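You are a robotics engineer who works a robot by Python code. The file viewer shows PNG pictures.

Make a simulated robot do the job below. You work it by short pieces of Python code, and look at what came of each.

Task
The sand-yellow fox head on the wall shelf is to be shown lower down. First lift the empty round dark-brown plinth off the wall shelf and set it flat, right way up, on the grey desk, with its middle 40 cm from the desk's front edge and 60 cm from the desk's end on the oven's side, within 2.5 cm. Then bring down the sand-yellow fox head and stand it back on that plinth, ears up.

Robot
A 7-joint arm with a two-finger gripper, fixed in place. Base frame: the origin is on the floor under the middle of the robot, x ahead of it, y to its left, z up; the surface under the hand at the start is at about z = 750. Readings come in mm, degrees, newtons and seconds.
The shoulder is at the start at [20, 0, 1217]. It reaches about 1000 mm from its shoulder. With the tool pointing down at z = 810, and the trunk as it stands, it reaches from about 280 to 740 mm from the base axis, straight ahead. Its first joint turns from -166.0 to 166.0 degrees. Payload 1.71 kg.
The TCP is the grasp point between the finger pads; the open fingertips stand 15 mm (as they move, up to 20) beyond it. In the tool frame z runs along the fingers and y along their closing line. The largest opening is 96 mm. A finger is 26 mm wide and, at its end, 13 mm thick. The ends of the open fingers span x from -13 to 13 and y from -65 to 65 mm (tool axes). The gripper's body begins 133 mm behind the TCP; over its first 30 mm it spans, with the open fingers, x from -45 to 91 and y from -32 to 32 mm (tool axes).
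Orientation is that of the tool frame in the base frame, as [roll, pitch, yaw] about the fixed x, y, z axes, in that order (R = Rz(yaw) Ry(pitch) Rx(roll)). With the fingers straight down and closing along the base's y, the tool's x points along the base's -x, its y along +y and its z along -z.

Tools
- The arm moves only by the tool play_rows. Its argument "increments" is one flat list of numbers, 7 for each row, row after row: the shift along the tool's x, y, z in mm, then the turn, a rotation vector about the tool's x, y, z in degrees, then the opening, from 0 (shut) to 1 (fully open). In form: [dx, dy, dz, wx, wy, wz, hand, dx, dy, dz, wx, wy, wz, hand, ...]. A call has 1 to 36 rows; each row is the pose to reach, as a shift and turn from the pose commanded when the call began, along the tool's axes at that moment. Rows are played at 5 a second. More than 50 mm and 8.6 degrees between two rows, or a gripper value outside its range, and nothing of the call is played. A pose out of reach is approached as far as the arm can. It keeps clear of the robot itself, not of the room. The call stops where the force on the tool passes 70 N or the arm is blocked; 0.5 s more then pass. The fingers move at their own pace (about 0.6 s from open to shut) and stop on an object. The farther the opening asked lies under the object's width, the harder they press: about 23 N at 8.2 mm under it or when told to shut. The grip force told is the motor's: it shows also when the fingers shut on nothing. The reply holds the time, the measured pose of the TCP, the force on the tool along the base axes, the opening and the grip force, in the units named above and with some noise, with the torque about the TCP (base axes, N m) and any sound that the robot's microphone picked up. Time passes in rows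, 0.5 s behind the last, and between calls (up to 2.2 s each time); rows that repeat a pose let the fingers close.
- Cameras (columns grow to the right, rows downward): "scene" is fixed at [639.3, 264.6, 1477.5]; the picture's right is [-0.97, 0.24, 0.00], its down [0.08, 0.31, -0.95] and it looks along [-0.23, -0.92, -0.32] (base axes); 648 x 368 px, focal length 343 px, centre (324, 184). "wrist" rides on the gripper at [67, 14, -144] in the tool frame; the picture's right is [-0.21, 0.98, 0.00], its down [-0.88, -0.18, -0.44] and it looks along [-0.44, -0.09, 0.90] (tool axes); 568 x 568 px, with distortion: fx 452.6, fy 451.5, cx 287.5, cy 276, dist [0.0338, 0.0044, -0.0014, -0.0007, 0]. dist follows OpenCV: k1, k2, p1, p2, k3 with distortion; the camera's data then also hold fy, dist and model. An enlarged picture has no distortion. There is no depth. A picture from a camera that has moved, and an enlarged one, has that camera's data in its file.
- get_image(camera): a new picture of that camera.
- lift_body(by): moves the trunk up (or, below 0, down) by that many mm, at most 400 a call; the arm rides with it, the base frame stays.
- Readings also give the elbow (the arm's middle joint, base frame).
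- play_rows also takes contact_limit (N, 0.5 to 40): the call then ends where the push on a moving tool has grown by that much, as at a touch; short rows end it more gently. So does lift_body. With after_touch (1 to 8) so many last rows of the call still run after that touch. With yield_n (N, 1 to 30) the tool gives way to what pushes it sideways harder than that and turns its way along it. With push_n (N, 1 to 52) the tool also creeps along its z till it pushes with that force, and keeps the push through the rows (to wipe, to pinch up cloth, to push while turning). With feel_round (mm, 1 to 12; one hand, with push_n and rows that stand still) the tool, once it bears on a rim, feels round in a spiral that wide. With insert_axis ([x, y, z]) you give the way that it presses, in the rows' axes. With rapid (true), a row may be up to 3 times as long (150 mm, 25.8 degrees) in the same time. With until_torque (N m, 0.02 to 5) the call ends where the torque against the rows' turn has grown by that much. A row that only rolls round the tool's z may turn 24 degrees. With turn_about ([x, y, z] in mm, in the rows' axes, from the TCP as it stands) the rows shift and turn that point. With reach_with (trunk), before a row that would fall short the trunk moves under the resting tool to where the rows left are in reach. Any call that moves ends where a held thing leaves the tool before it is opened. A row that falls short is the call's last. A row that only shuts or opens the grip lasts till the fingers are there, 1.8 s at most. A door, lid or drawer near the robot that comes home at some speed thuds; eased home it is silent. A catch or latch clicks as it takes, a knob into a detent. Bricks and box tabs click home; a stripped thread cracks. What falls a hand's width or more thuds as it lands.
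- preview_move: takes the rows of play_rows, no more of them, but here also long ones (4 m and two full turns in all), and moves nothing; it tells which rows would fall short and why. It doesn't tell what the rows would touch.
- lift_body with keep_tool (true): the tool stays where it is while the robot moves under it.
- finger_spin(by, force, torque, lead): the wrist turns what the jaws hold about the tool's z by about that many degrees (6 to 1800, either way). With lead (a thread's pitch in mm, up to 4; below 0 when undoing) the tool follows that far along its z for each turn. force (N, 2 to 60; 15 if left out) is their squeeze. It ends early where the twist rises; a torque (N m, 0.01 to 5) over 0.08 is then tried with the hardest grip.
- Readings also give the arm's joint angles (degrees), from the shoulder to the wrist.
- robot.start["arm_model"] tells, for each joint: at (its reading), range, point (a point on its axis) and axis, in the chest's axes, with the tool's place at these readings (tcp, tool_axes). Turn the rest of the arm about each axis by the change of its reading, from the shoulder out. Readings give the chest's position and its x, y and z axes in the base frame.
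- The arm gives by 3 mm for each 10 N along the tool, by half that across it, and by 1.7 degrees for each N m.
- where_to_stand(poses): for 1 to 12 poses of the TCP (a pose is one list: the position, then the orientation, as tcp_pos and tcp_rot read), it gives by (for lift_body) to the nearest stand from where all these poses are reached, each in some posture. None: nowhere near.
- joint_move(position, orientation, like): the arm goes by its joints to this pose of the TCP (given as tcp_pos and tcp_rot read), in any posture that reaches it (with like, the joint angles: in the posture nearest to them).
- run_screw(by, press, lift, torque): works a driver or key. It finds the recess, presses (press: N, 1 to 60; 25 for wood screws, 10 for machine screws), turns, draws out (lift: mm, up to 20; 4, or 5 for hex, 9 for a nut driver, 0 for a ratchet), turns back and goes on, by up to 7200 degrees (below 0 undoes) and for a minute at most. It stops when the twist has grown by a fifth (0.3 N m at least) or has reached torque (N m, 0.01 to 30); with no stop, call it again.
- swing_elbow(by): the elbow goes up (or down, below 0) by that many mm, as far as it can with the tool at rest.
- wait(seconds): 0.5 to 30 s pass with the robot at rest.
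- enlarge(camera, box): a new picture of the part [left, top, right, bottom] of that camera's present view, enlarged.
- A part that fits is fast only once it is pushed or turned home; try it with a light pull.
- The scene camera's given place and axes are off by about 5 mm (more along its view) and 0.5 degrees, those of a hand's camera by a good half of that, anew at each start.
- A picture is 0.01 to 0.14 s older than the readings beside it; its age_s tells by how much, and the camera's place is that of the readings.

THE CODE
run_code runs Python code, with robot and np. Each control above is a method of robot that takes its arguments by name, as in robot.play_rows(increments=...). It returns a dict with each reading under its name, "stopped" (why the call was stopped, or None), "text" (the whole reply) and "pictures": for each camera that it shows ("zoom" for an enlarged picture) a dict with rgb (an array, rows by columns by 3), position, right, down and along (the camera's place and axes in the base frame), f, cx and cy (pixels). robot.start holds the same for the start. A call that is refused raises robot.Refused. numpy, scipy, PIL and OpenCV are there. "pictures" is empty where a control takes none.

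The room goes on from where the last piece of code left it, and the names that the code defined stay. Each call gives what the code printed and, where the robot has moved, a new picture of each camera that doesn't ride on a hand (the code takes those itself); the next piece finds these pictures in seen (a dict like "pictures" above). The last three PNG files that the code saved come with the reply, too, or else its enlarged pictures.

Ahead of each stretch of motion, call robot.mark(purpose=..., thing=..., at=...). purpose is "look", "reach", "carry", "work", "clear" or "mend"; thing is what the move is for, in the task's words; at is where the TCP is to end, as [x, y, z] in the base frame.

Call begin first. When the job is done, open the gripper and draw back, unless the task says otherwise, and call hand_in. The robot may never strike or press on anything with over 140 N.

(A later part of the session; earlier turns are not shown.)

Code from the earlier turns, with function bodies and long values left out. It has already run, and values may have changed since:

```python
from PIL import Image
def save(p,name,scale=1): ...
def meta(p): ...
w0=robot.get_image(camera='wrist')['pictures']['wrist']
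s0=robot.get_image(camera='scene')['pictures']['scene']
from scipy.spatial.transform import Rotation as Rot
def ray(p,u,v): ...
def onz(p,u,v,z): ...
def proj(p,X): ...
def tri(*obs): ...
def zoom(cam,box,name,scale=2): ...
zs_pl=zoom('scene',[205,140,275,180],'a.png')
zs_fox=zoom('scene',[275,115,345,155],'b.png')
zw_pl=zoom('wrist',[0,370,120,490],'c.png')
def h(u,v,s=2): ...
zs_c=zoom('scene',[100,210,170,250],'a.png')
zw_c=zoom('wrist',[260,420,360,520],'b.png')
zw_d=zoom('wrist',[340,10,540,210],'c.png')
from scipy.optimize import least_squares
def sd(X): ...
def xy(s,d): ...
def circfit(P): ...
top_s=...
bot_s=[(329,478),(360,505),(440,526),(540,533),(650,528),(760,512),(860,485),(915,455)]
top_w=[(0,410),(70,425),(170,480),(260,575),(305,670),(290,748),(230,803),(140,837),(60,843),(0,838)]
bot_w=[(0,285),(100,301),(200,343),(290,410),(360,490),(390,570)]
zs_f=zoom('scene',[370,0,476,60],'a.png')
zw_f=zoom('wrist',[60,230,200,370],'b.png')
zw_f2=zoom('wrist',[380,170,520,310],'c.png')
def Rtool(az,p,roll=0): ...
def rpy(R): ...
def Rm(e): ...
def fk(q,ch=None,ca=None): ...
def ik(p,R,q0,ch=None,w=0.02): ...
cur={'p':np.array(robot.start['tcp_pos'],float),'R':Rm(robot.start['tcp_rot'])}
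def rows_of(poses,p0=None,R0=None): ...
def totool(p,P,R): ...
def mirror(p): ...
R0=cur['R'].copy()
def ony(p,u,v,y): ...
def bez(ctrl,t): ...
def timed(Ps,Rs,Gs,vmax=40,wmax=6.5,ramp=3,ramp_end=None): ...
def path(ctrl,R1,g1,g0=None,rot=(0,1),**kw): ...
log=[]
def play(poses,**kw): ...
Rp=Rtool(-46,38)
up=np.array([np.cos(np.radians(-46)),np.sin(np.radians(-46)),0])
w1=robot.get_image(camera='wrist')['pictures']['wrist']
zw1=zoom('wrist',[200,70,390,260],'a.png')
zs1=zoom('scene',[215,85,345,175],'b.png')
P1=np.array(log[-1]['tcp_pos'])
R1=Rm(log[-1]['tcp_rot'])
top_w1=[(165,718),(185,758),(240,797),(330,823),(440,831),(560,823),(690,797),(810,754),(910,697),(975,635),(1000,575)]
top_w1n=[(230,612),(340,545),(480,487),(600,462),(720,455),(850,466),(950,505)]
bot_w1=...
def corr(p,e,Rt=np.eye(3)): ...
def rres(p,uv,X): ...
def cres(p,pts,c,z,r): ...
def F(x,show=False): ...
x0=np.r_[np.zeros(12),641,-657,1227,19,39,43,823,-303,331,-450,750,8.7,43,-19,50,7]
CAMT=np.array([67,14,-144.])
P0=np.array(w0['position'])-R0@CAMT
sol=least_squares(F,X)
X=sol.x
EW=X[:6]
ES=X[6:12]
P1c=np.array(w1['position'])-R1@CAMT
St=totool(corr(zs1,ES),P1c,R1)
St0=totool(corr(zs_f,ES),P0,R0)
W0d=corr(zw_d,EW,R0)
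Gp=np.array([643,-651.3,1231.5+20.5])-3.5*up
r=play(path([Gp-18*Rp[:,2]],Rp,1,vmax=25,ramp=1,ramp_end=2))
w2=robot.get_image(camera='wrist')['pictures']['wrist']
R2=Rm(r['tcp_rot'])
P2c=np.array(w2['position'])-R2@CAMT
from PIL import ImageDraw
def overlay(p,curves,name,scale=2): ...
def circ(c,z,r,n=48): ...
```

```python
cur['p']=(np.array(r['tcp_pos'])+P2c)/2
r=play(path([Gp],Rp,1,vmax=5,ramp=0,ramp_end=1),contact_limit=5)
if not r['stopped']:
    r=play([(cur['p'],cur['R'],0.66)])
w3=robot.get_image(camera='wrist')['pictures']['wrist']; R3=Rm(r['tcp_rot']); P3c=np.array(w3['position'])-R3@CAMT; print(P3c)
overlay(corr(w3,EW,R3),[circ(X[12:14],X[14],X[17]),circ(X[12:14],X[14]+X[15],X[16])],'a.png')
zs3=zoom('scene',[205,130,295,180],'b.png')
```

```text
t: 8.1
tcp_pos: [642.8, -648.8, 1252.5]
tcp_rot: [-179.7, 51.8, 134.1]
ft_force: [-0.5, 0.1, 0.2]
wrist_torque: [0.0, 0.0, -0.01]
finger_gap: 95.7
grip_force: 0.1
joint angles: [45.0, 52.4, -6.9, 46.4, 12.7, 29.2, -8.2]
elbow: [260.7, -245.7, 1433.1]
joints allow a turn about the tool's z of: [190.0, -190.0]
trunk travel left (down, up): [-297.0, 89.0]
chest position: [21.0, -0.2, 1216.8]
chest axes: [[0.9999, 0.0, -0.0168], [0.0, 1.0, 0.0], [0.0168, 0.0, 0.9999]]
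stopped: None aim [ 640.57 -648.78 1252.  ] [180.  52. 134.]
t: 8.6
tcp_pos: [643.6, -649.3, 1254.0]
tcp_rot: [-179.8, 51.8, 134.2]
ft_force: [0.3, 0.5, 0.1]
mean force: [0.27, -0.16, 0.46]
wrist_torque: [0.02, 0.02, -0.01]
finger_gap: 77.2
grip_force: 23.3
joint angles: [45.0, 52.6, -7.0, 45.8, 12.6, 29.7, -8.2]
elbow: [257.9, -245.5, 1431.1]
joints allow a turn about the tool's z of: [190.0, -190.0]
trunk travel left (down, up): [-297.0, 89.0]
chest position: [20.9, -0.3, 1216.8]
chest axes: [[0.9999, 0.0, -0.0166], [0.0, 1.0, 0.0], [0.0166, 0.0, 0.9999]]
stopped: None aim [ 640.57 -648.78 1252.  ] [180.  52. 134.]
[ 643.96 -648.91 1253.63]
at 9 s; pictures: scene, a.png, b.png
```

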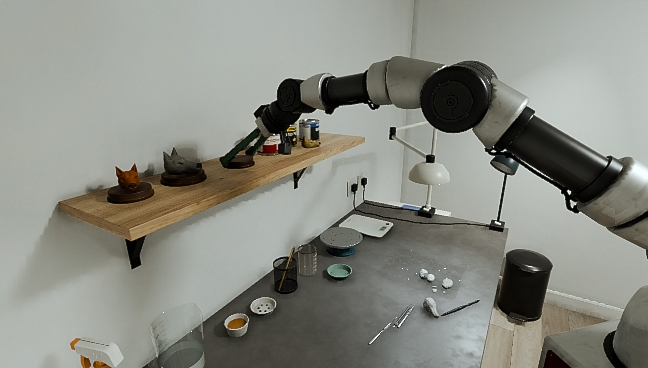

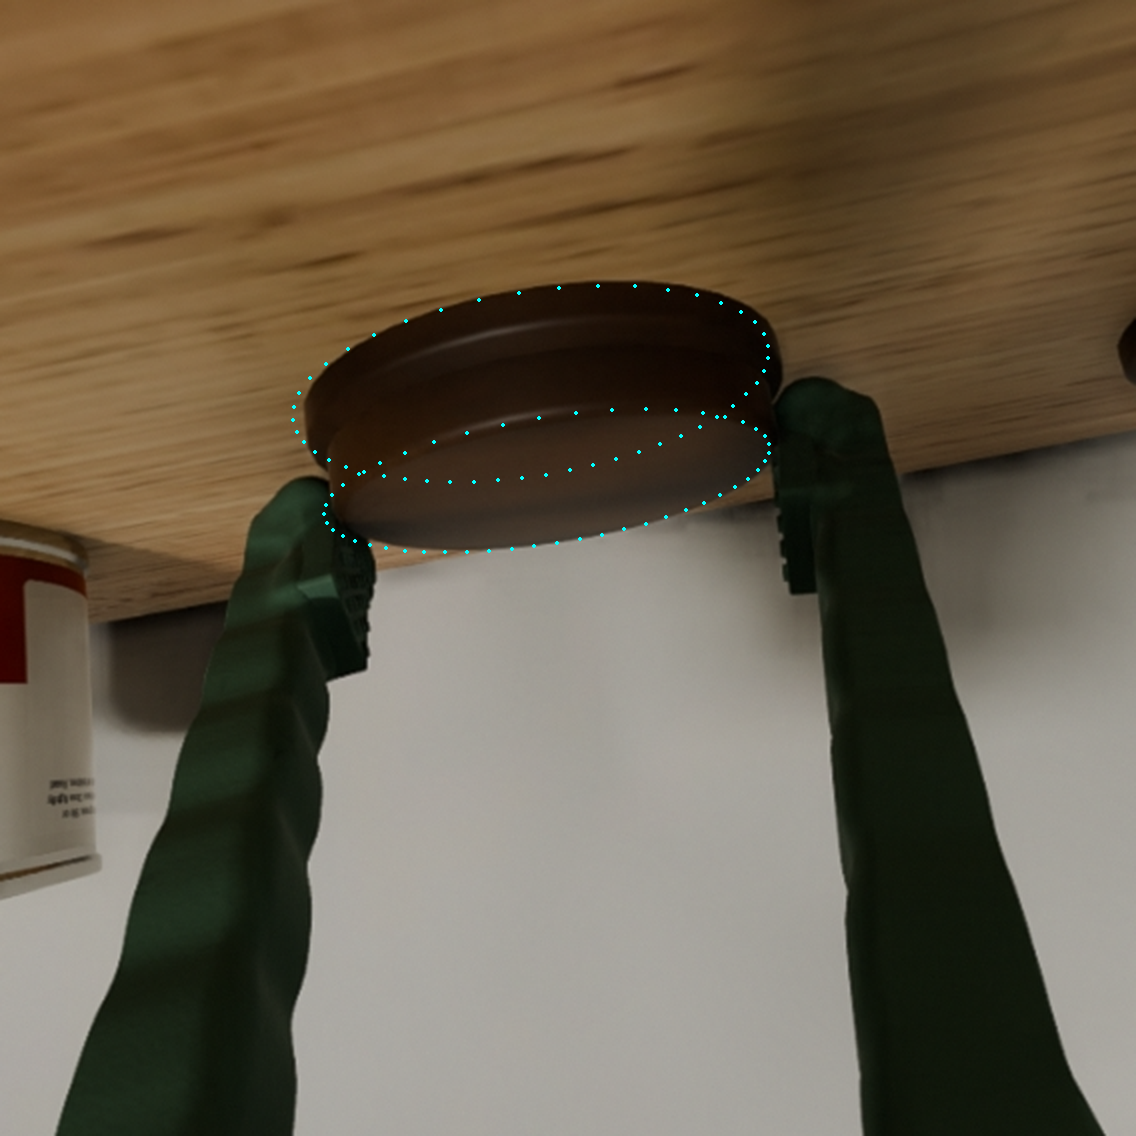

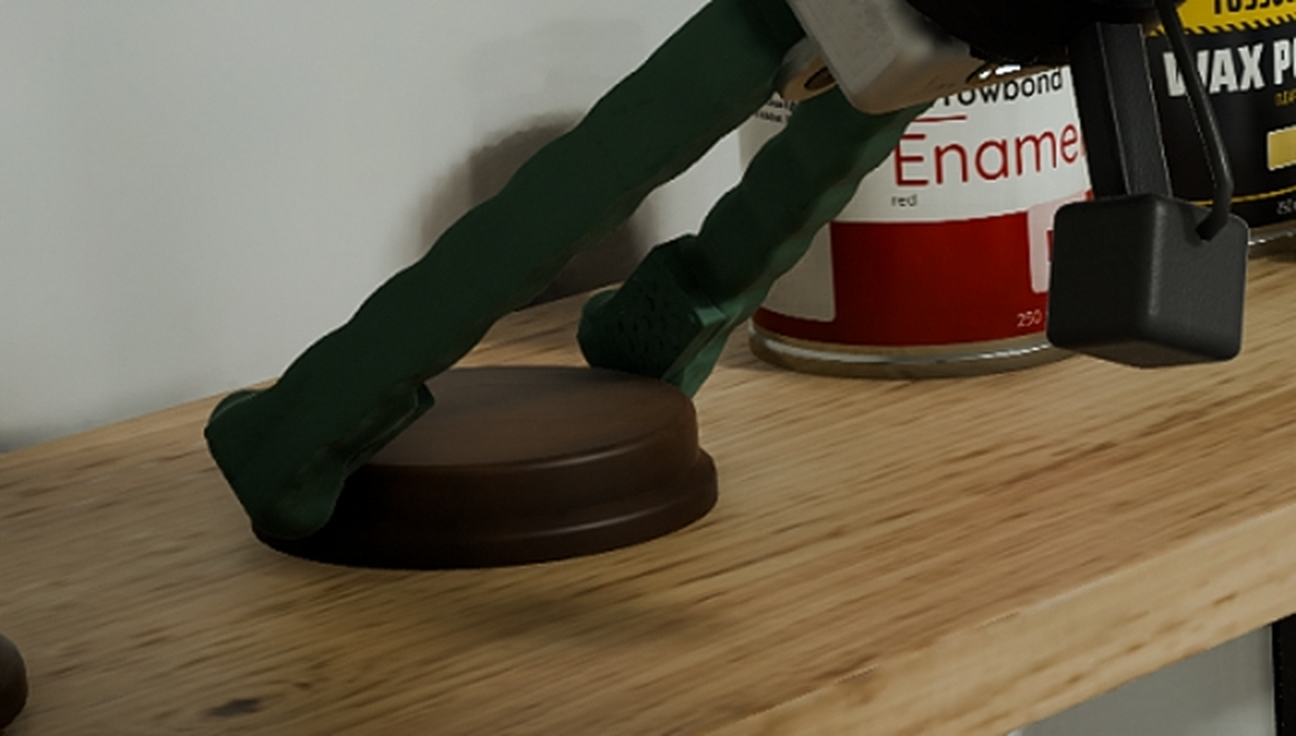

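```python
cur['p']=np.array([644.2,-649.4,1253.6]); Pgrasp=cur['p'].copy()
C=np.array([535.,139.]); Tgt=xy(600,400); print(Tgt)
robot.mark(purpose='carry',thing='empty round dark-brown plinth',at=[round(Tgt[0],1),round(Tgt[1],1),772])
r=play(path([Pgrasp+[0,0,24]-3*up,Pgrasp+[0,0,32]-28*up],Rp,0.66,vmax=15,ramp=2,ramp_end=1))
w4=robot.get_image(camera='wrist')['pictures']['wrist']; save(w4,'a.png',2)
zs4=zoom('scene',[205,120,305,180],'b.png')
```

```text
[ 393.58 -568.11]
t: 10.0
tcp_pos: [624.3, -626.6, 1286.0]
tcp_rot: [-179.6, 51.9, 134.2]
ft_force: [-0.8, 0.7, -0.7]
wrist_torque: [0.03, 0.03, 0.0]
finger_gap: 77.2
grip_force: 23.2
joint angles: [44.5, 45.4, -6.8, 54.7, 12.4, 28.0, -8.8]
elbow: [242.2, -224.2, 1472.1]
joints allow a turn about the tool's z of: [200.0, -200.0]
trunk travel left (down, up): [-297.0, 89.0]
chest position: [20.7, -0.3, 1216.8]
chest axes: [[0.9999, 0.0, -0.0165], [0.0, 1.0, 0.0001], [0.0165, -0.0001, 0.9999]]
stopped: None aim [ 624.75 -629.26 1285.6 ] [180.  52. 134.]
at 10 s; pictures: scene, a.png, b.png
```

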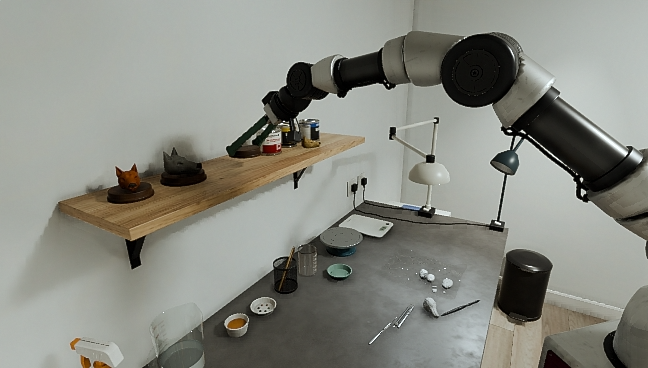

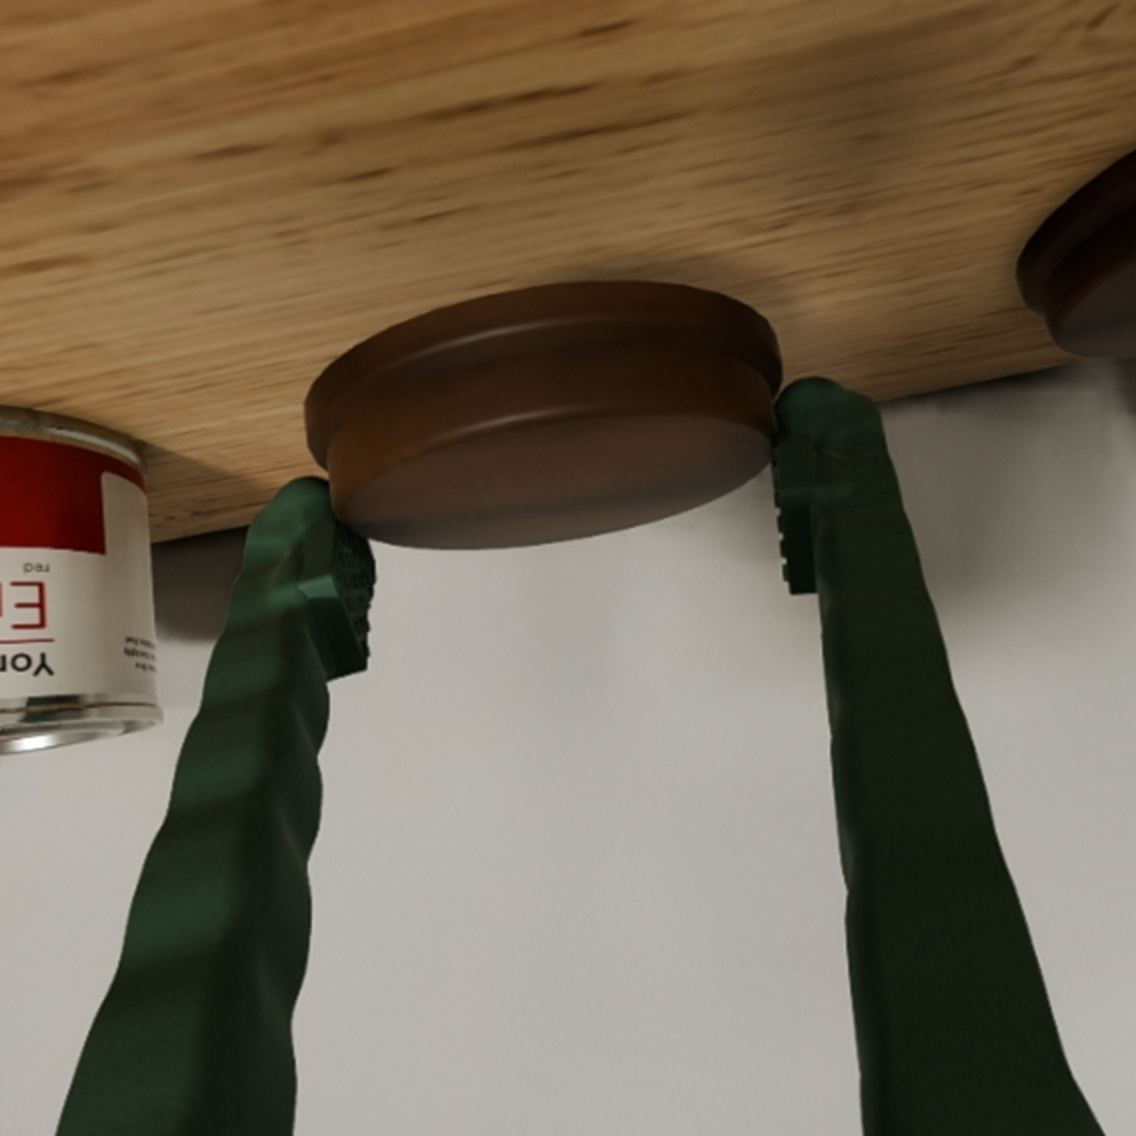

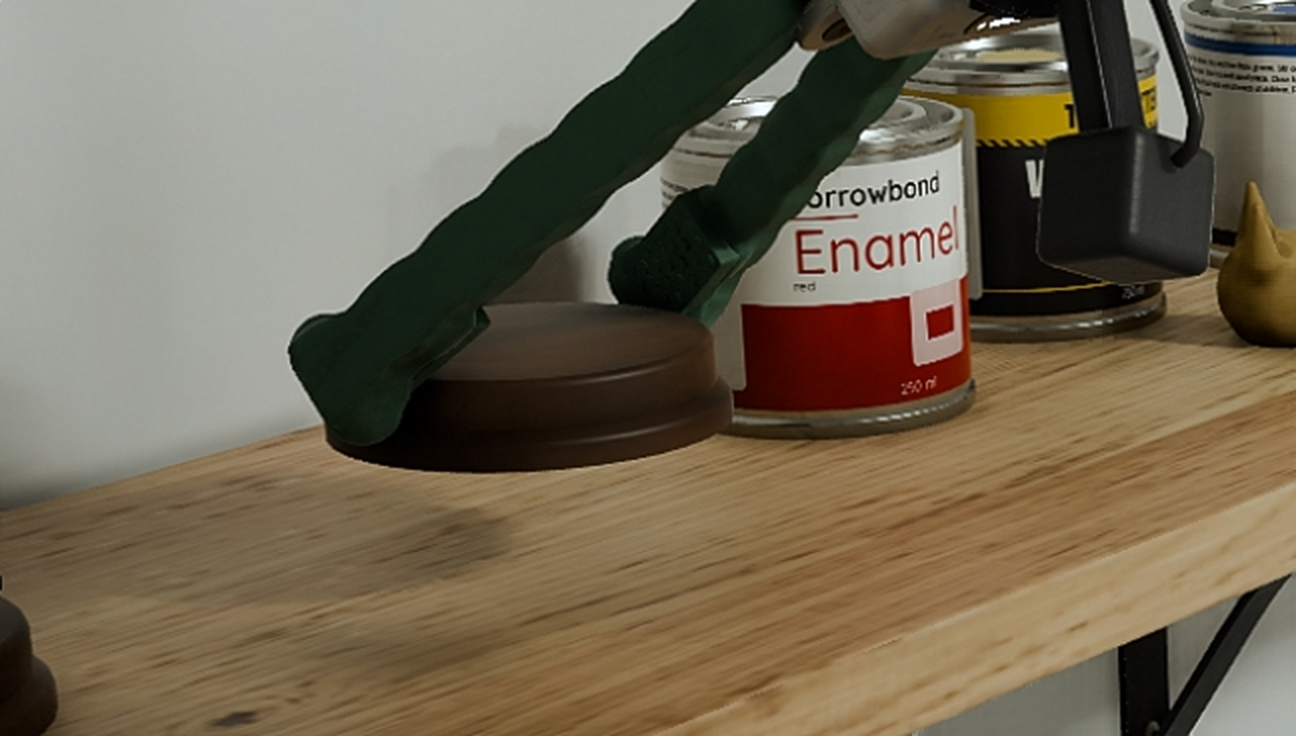

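```python
Rd=Rtool(-54,38); ud=np.array([np.cos(np.radians(-54)),np.sin(np.radians(-54)),0])
Pd=np.r_[Tgt,772.]-1.5*ud
ps=path([np.r_[xy(530,400),1310],np.r_[xy(600,380),1310],Pd+[0,0,22]],Rd,0.66,vmax=36,ramp=3,ramp_end=4)
cl=[np.hypot(max(510-(sd(p)[1]+45),0),max(p[2]-23-1232,1210-(p[2]+15),0)) for p,_,_ in ps]
print(len(ps),np.round(cl),robot.preview_move(increments=rows_of(ps))['text'])
for k,a in {'clay':(860,622),'tweezers':(795,655),'needle':(738,688)}.items(): print(k,sd(onz(corr(s0,ES),*h(*a),752)))
print('cam',sd(Pd+Rd@CAMT),(Pd+Rd@CAMT)[2])
if min(cl)>25 and len(ps)<=36:
    r=play(ps)
    w5=robot.get_image(camera='wrist')['pictures']['wrist']; save(w5,'a.png',2)
    zs5=zoom('scene',[270,260,430,350],'b.png')
```

```text
23 [ 32.  34.  36.  38.  38.  31.  33.  48.  58.  67.  87. 113. 142. 173.
 205. 238. 271. 305. 338. 366. 386. 400. 406.] every row is in reach
clay [776.33 164.89]
tweezers [655.29 227.84]
needle [554.2  273.85]
cam [561.73 247.89] 807.8585319552444
t: 14.9
tcp_pos: [392.2, -566.5, 793.6]
tcp_rot: [179.8, 51.8, 126.0]
ft_force: [0.0, -1.1, -0.3]
wrist_torque: [0.02, 0.0, 0.0]
finger_gap: 76.9
grip_force: 22.8
joint angles: [72.9, 76.2, 16.8, 100.3, -2.6, -45.7, -19.5]
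elbow: [149.4, -379.7, 1279.7]
joints allow a turn about the tool's z of: [280.0, -270.0]
trunk travel left (down, up): [-297.0, 89.0]
chest position: [20.6, -0.5, 1216.7]
chest axes: [[0.9999, 0.0, -0.0164], [0.0, 1.0, 0.0003], [0.0164, -0.0003, 0.9999]]
stopped: None aim [ 392.7  -566.89  794.  ] [-180.   52.  126.]
at 15 s; pictures: scene, a.png, b.png
```

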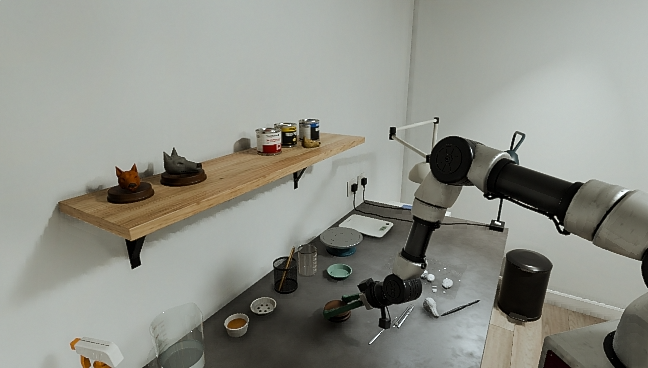

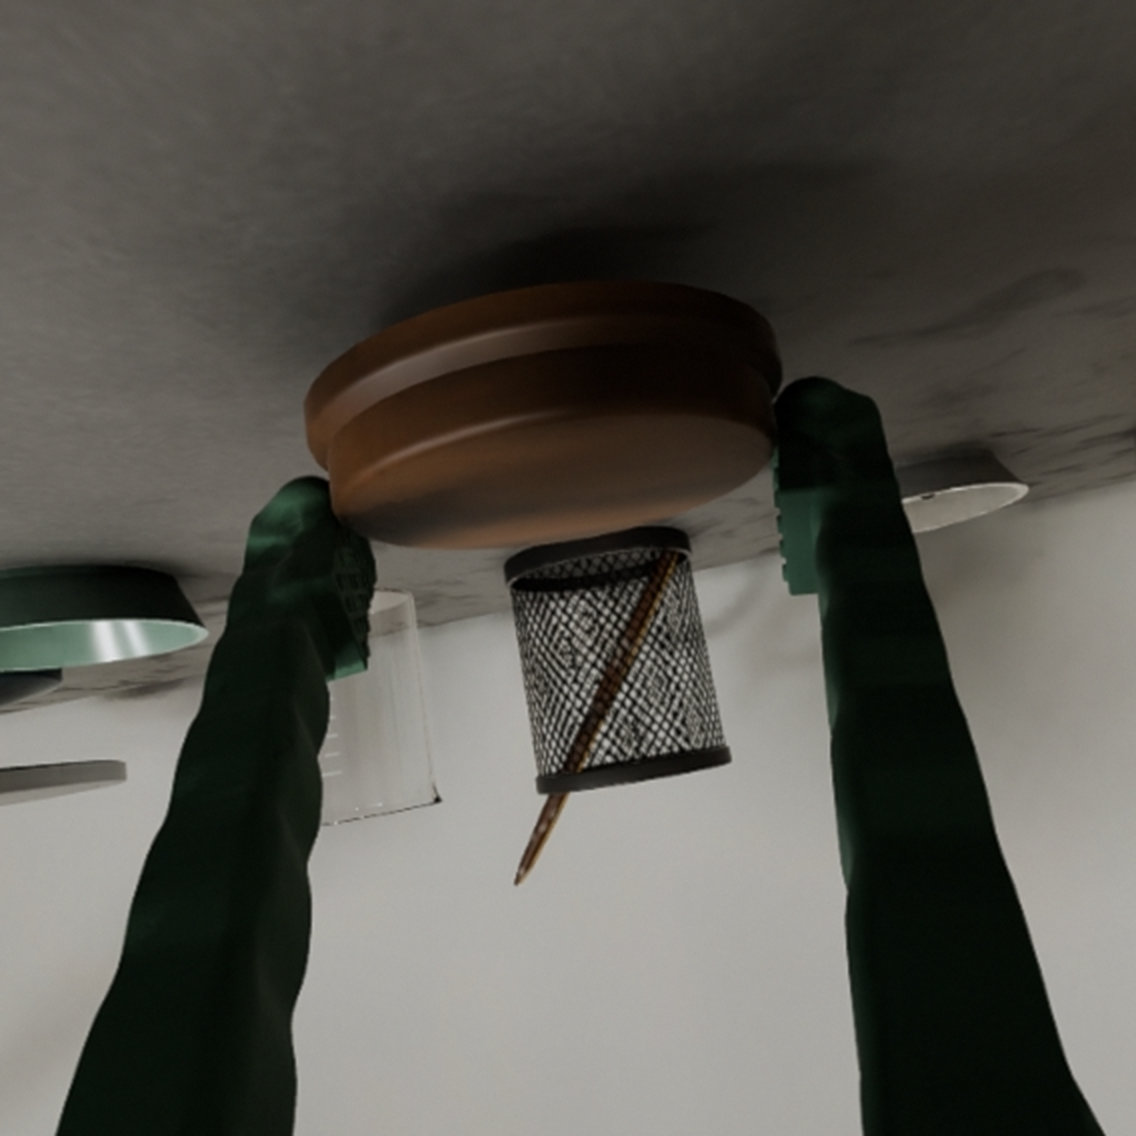

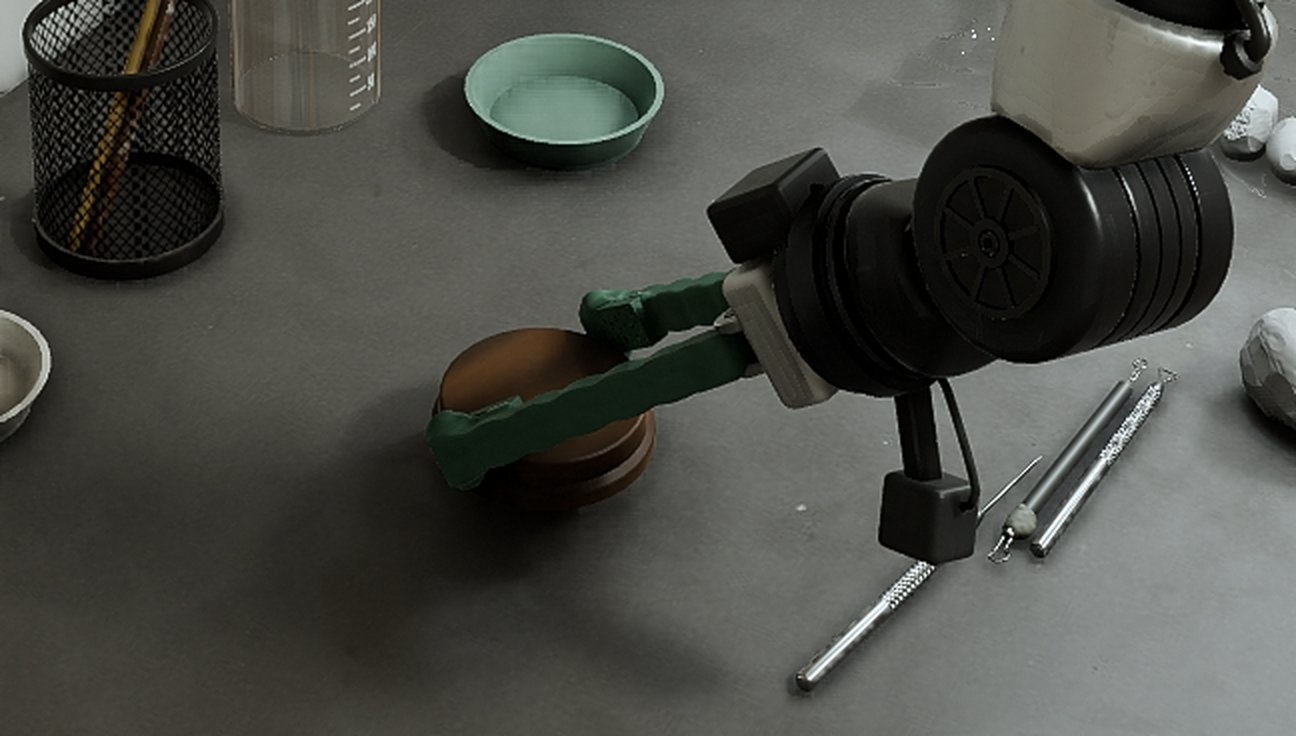

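```python
p0=cur['p'].copy()
ps=[(p0-[0,0,dz],Rd,0.66) for dz in (4,9,13,16,18,20,22,24,26,28,30,32)]
r=play(ps,contact_limit=2.5)
w6=robot.get_image(camera='wrist')['pictures']['wrist']; save(w6,'a.png',2)
zs6=zoom('scene',[295,285,405,347],'b.png')
```

```text
t: 17.0
tcp_pos: [391.9, -565.9, 774.4]
tcp_rot: [180.0, 51.8, 126.0]
ft_force: [0.1, 0.2, 0.2]
wrist_torque: [-0.02, 0.06, 0.0]
finger_gap: 76.9
grip_force: 22.7
joint angles: [72.6, 78.8, 16.4, 98.2, -3.4, -46.2, -19.1]
elbow: [150.4, -381.2, 1260.1]
joints allow a turn about the tool's z of: [280.0, -270.0]
trunk travel left (down, up): [-297.0, 89.0]
chest position: [20.7, -0.3, 1216.7]
chest axes: [[0.9999, 0.0, -0.0165], [0.0, 1.0, 0.0], [0.0165, 0.0, 0.9999]]
stopped in row 8: the force on the tool changed by as much as was asked; the commanded pose now lies on the row's line, as far along as the tool got
stopped: stopped in row 8: the force on the tool changed by as much as was asked; the commanded pose now lies on the row's line, as far along as the tool got aim [ 392.7  -566.89  762.  ] [180.  52. 126.]
at 17 s; pictures: scene, a.png, b.png
```

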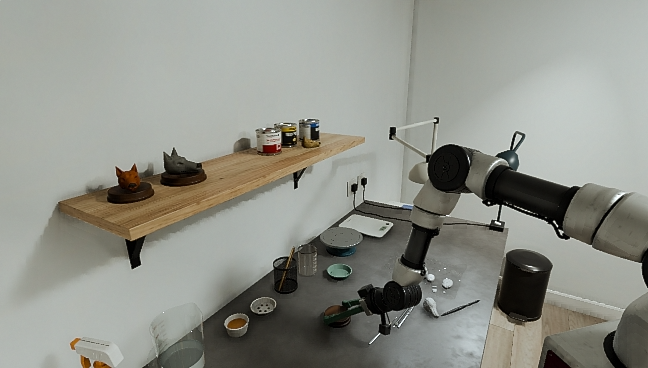

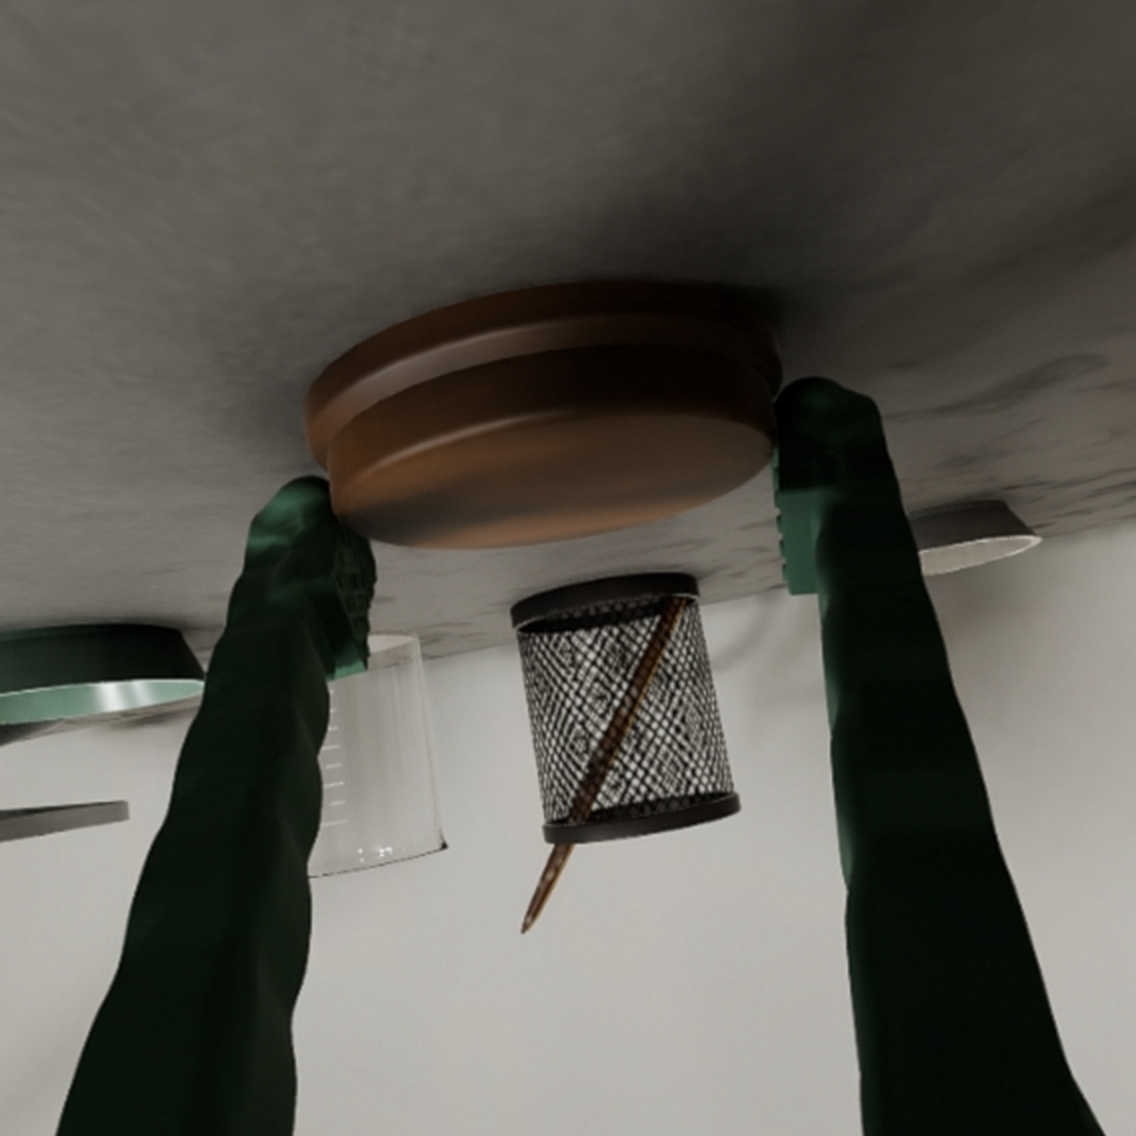

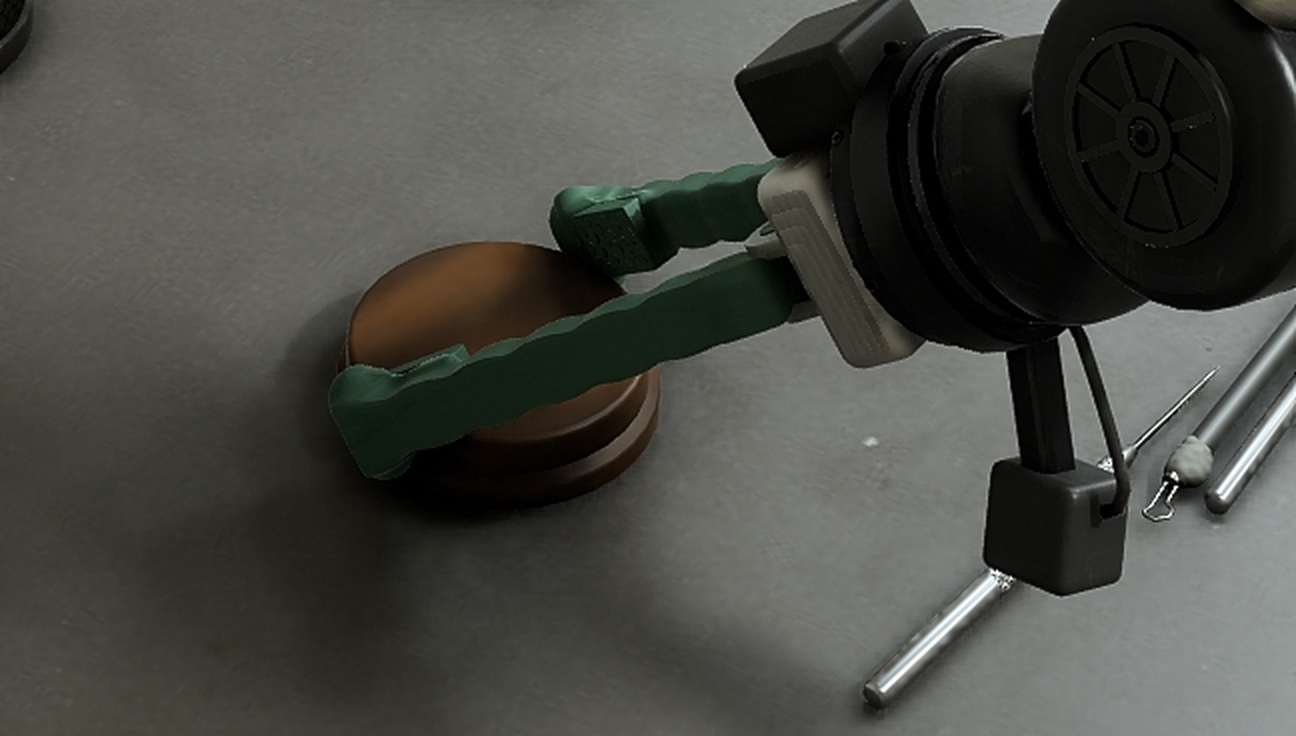

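```python
cur['p']=np.array([392.7,-566.9,774.4]);cur['R']=Rd
ZS=1230.5
Sf=corr(zs_fox,ES)
for k,q in {'foxbase rear':(560,611),'foxbase mid':(650,608),'chin':(800,588)}.items():
    Y=onz(Sf,*h(*q),ZS); print(k,Y,sd(Y))
Fx=onz(Sf,*h(590,522),ZS+15); print('cranium',Fx,sd(Fx))
Rf=Rtool(-48,28)
pref=np.r_[Fx[:2],ZS+20]-185*Rf[:,2]; print(pref,sd(pref))
p0=cur['p'].copy()
ps=path([p0+[0,0,330]-25*ud,pref+[0,0,-60]-40*ud,pref],Rf,1,rot=(0.15,1),vmax=45,ramp=3,ramp_end=3)
ps=[(p,R,1-0.3*np.clip((p[2]-900)/350,0,1)) for p,R,g in ps]
print(len(ps),[round(sd(p)[1]) for p,_,_ in ps]); pv=robot.preview_move(increments=rows_of(ps))['text']; print(pv)
if pv.startswith('every'):
    robot.mark(purpose='clear',thing='empty round dark-brown plinth',at=p0.round(1).tolist())
    r=play([(p0,Rd,1)])
    if r['finger_gap']>93:
        robot.mark(purpose='reach',thing='sand-yellow fox head',at=np.r_[Fx[:2],ZS+20].round(1).tolist())
        r=play(ps)
        w7=robot.get_image(camera='wrist')['pictures']['wrist']; save(w7,'a.png',2); R7=Rm(r['tcp_rot'])
        zs7=zoom('scene',[295,285,405,347],'b.png')
```

```text
foxbase rear [ 434.63 -801.99 1230.5 ] [736.35 594.41]
foxbase mid [ 419.04 -800.18 1230.5 ] [746.1 582.1]
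chin [ 390.18 -808.84 1230.5 ] [772.63 567.82]
cranium [ 428.64 -803.79 1245.5 ] [741.86 591.45]
[ 319.34 -682.4  1337.35] [733.31 428.33]
17 [398, 396, 394, 392, 390, 388, 387, 387, 387, 388, 390, 393, 398, 406, 415, 423, 428]
every row is in reach
t: 17.5
tcp_pos: [392.0, -566.3, 774.8]
tcp_rot: [-179.9, 51.8, 126.0]
ft_force: [1.1, 0.7, 0.3]
mean force: [0.22, 0.14, -0.21]
wrist_torque: [0.01, -0.02, -0.03]
finger_gap: 95.7
grip_force: 0.1
joint angles: [72.6, 78.7, 16.4, 98.2, -3.3, -46.1, -19.1]
elbow: [149.3, -378.9, 1259.3]
joints allow a turn about the tool's z of: [280.0, -270.0]
trunk travel left (down, up): [-297.0, 89.0]
chest position: [20.8, -0.3, 1216.7]
chest axes: [[0.9999, 0.0, -0.0166], [0.0, 1.0, 0.0001], [0.0166, -0.0001, 0.9999]]
stopped: None aim [ 392.7 -566.9  774.4] [180.  52. 126.]
t: 21.9
tcp_pos: [318.1, -680.3, 1334.9]
tcp_rot: [179.9, 61.9, 131.9]
ft_force: [0.0, -0.1, 0.3]
wrist_torque: [-0.03, -0.01, 0.0]
finger_gap: 67.7
grip_force: 0.0
joint angles: [114.0, 36.0, 58.4, 90.0, -16.8, 9.9, -15.1]
elbow: [-53.0, -245.8, 1530.6]
joints allow a turn about the tool's z of: [260.0, -200.0]
trunk travel left (down, up): [-297.0, 89.0]
chest position: [20.6, -0.2, 1216.7]
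chest axes: [[0.9999, 0.0, -0.0165], [0.0, 1.0, 0.0], [0.0165, 0.0, 0.9999]]
stopped: None aim [ 319.34 -682.4  1337.35] [-180.   62.  132.]
at 22 s; pictures: scene, a.png, b.png
```

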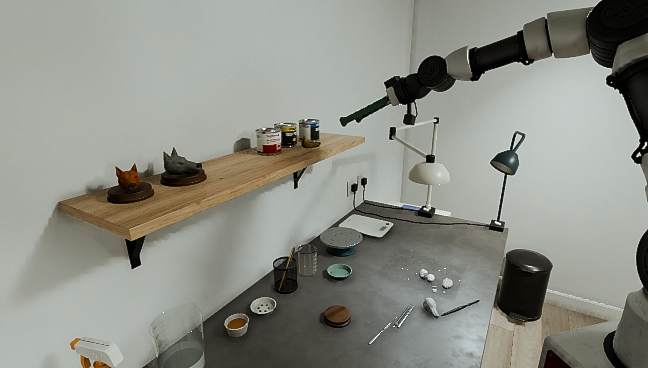

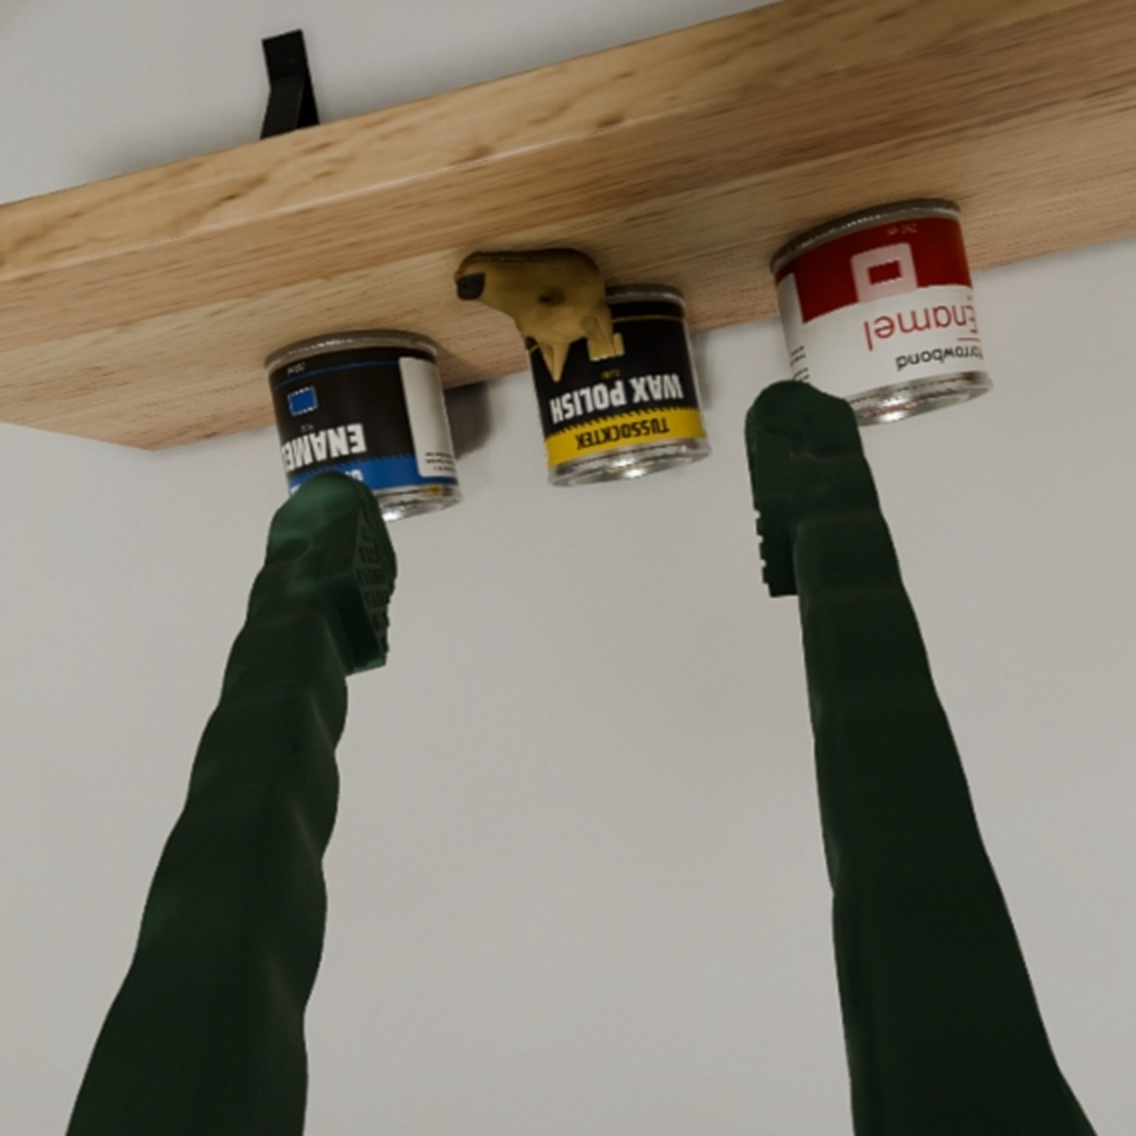

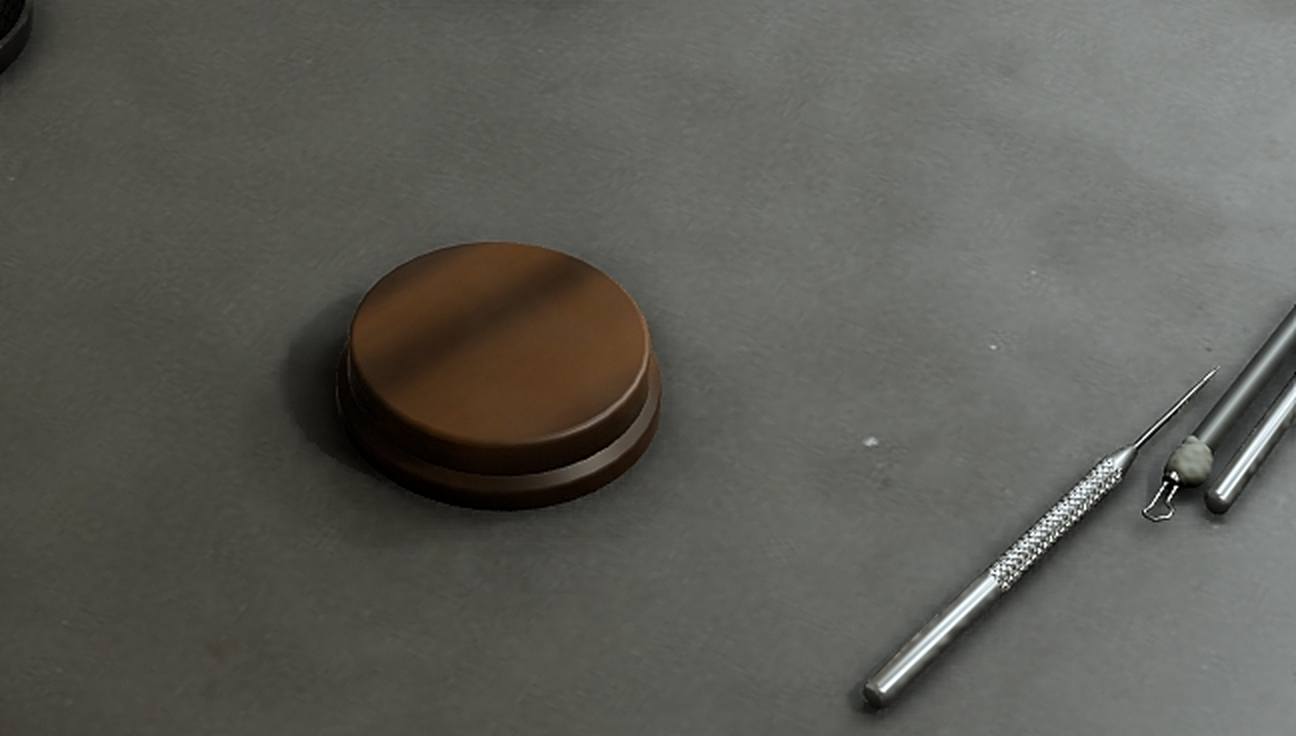

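```python
zw7=zoom('wrist',[215,105,315,205],'a.png')
zs8=zoom('scene',[290,130,332,154],'b.png')
S7=corr(zs7,ES)
cf=circfit([onz(S7,*h(*q),767) for q in [(350,340),(372,285),(420,254),(490,241),(570,256),(630,298),(650,348),(625,402),(560,438),(500,445),(420,428),(368,388)]]); print(cf,sd(cf[0]))
```

```text
(array([ 391.68, -568.65,   38.62]), np.float64(0.36914140983385835)) [601.73 399.04]
at 22 s; pictures: a.png, b.png
```

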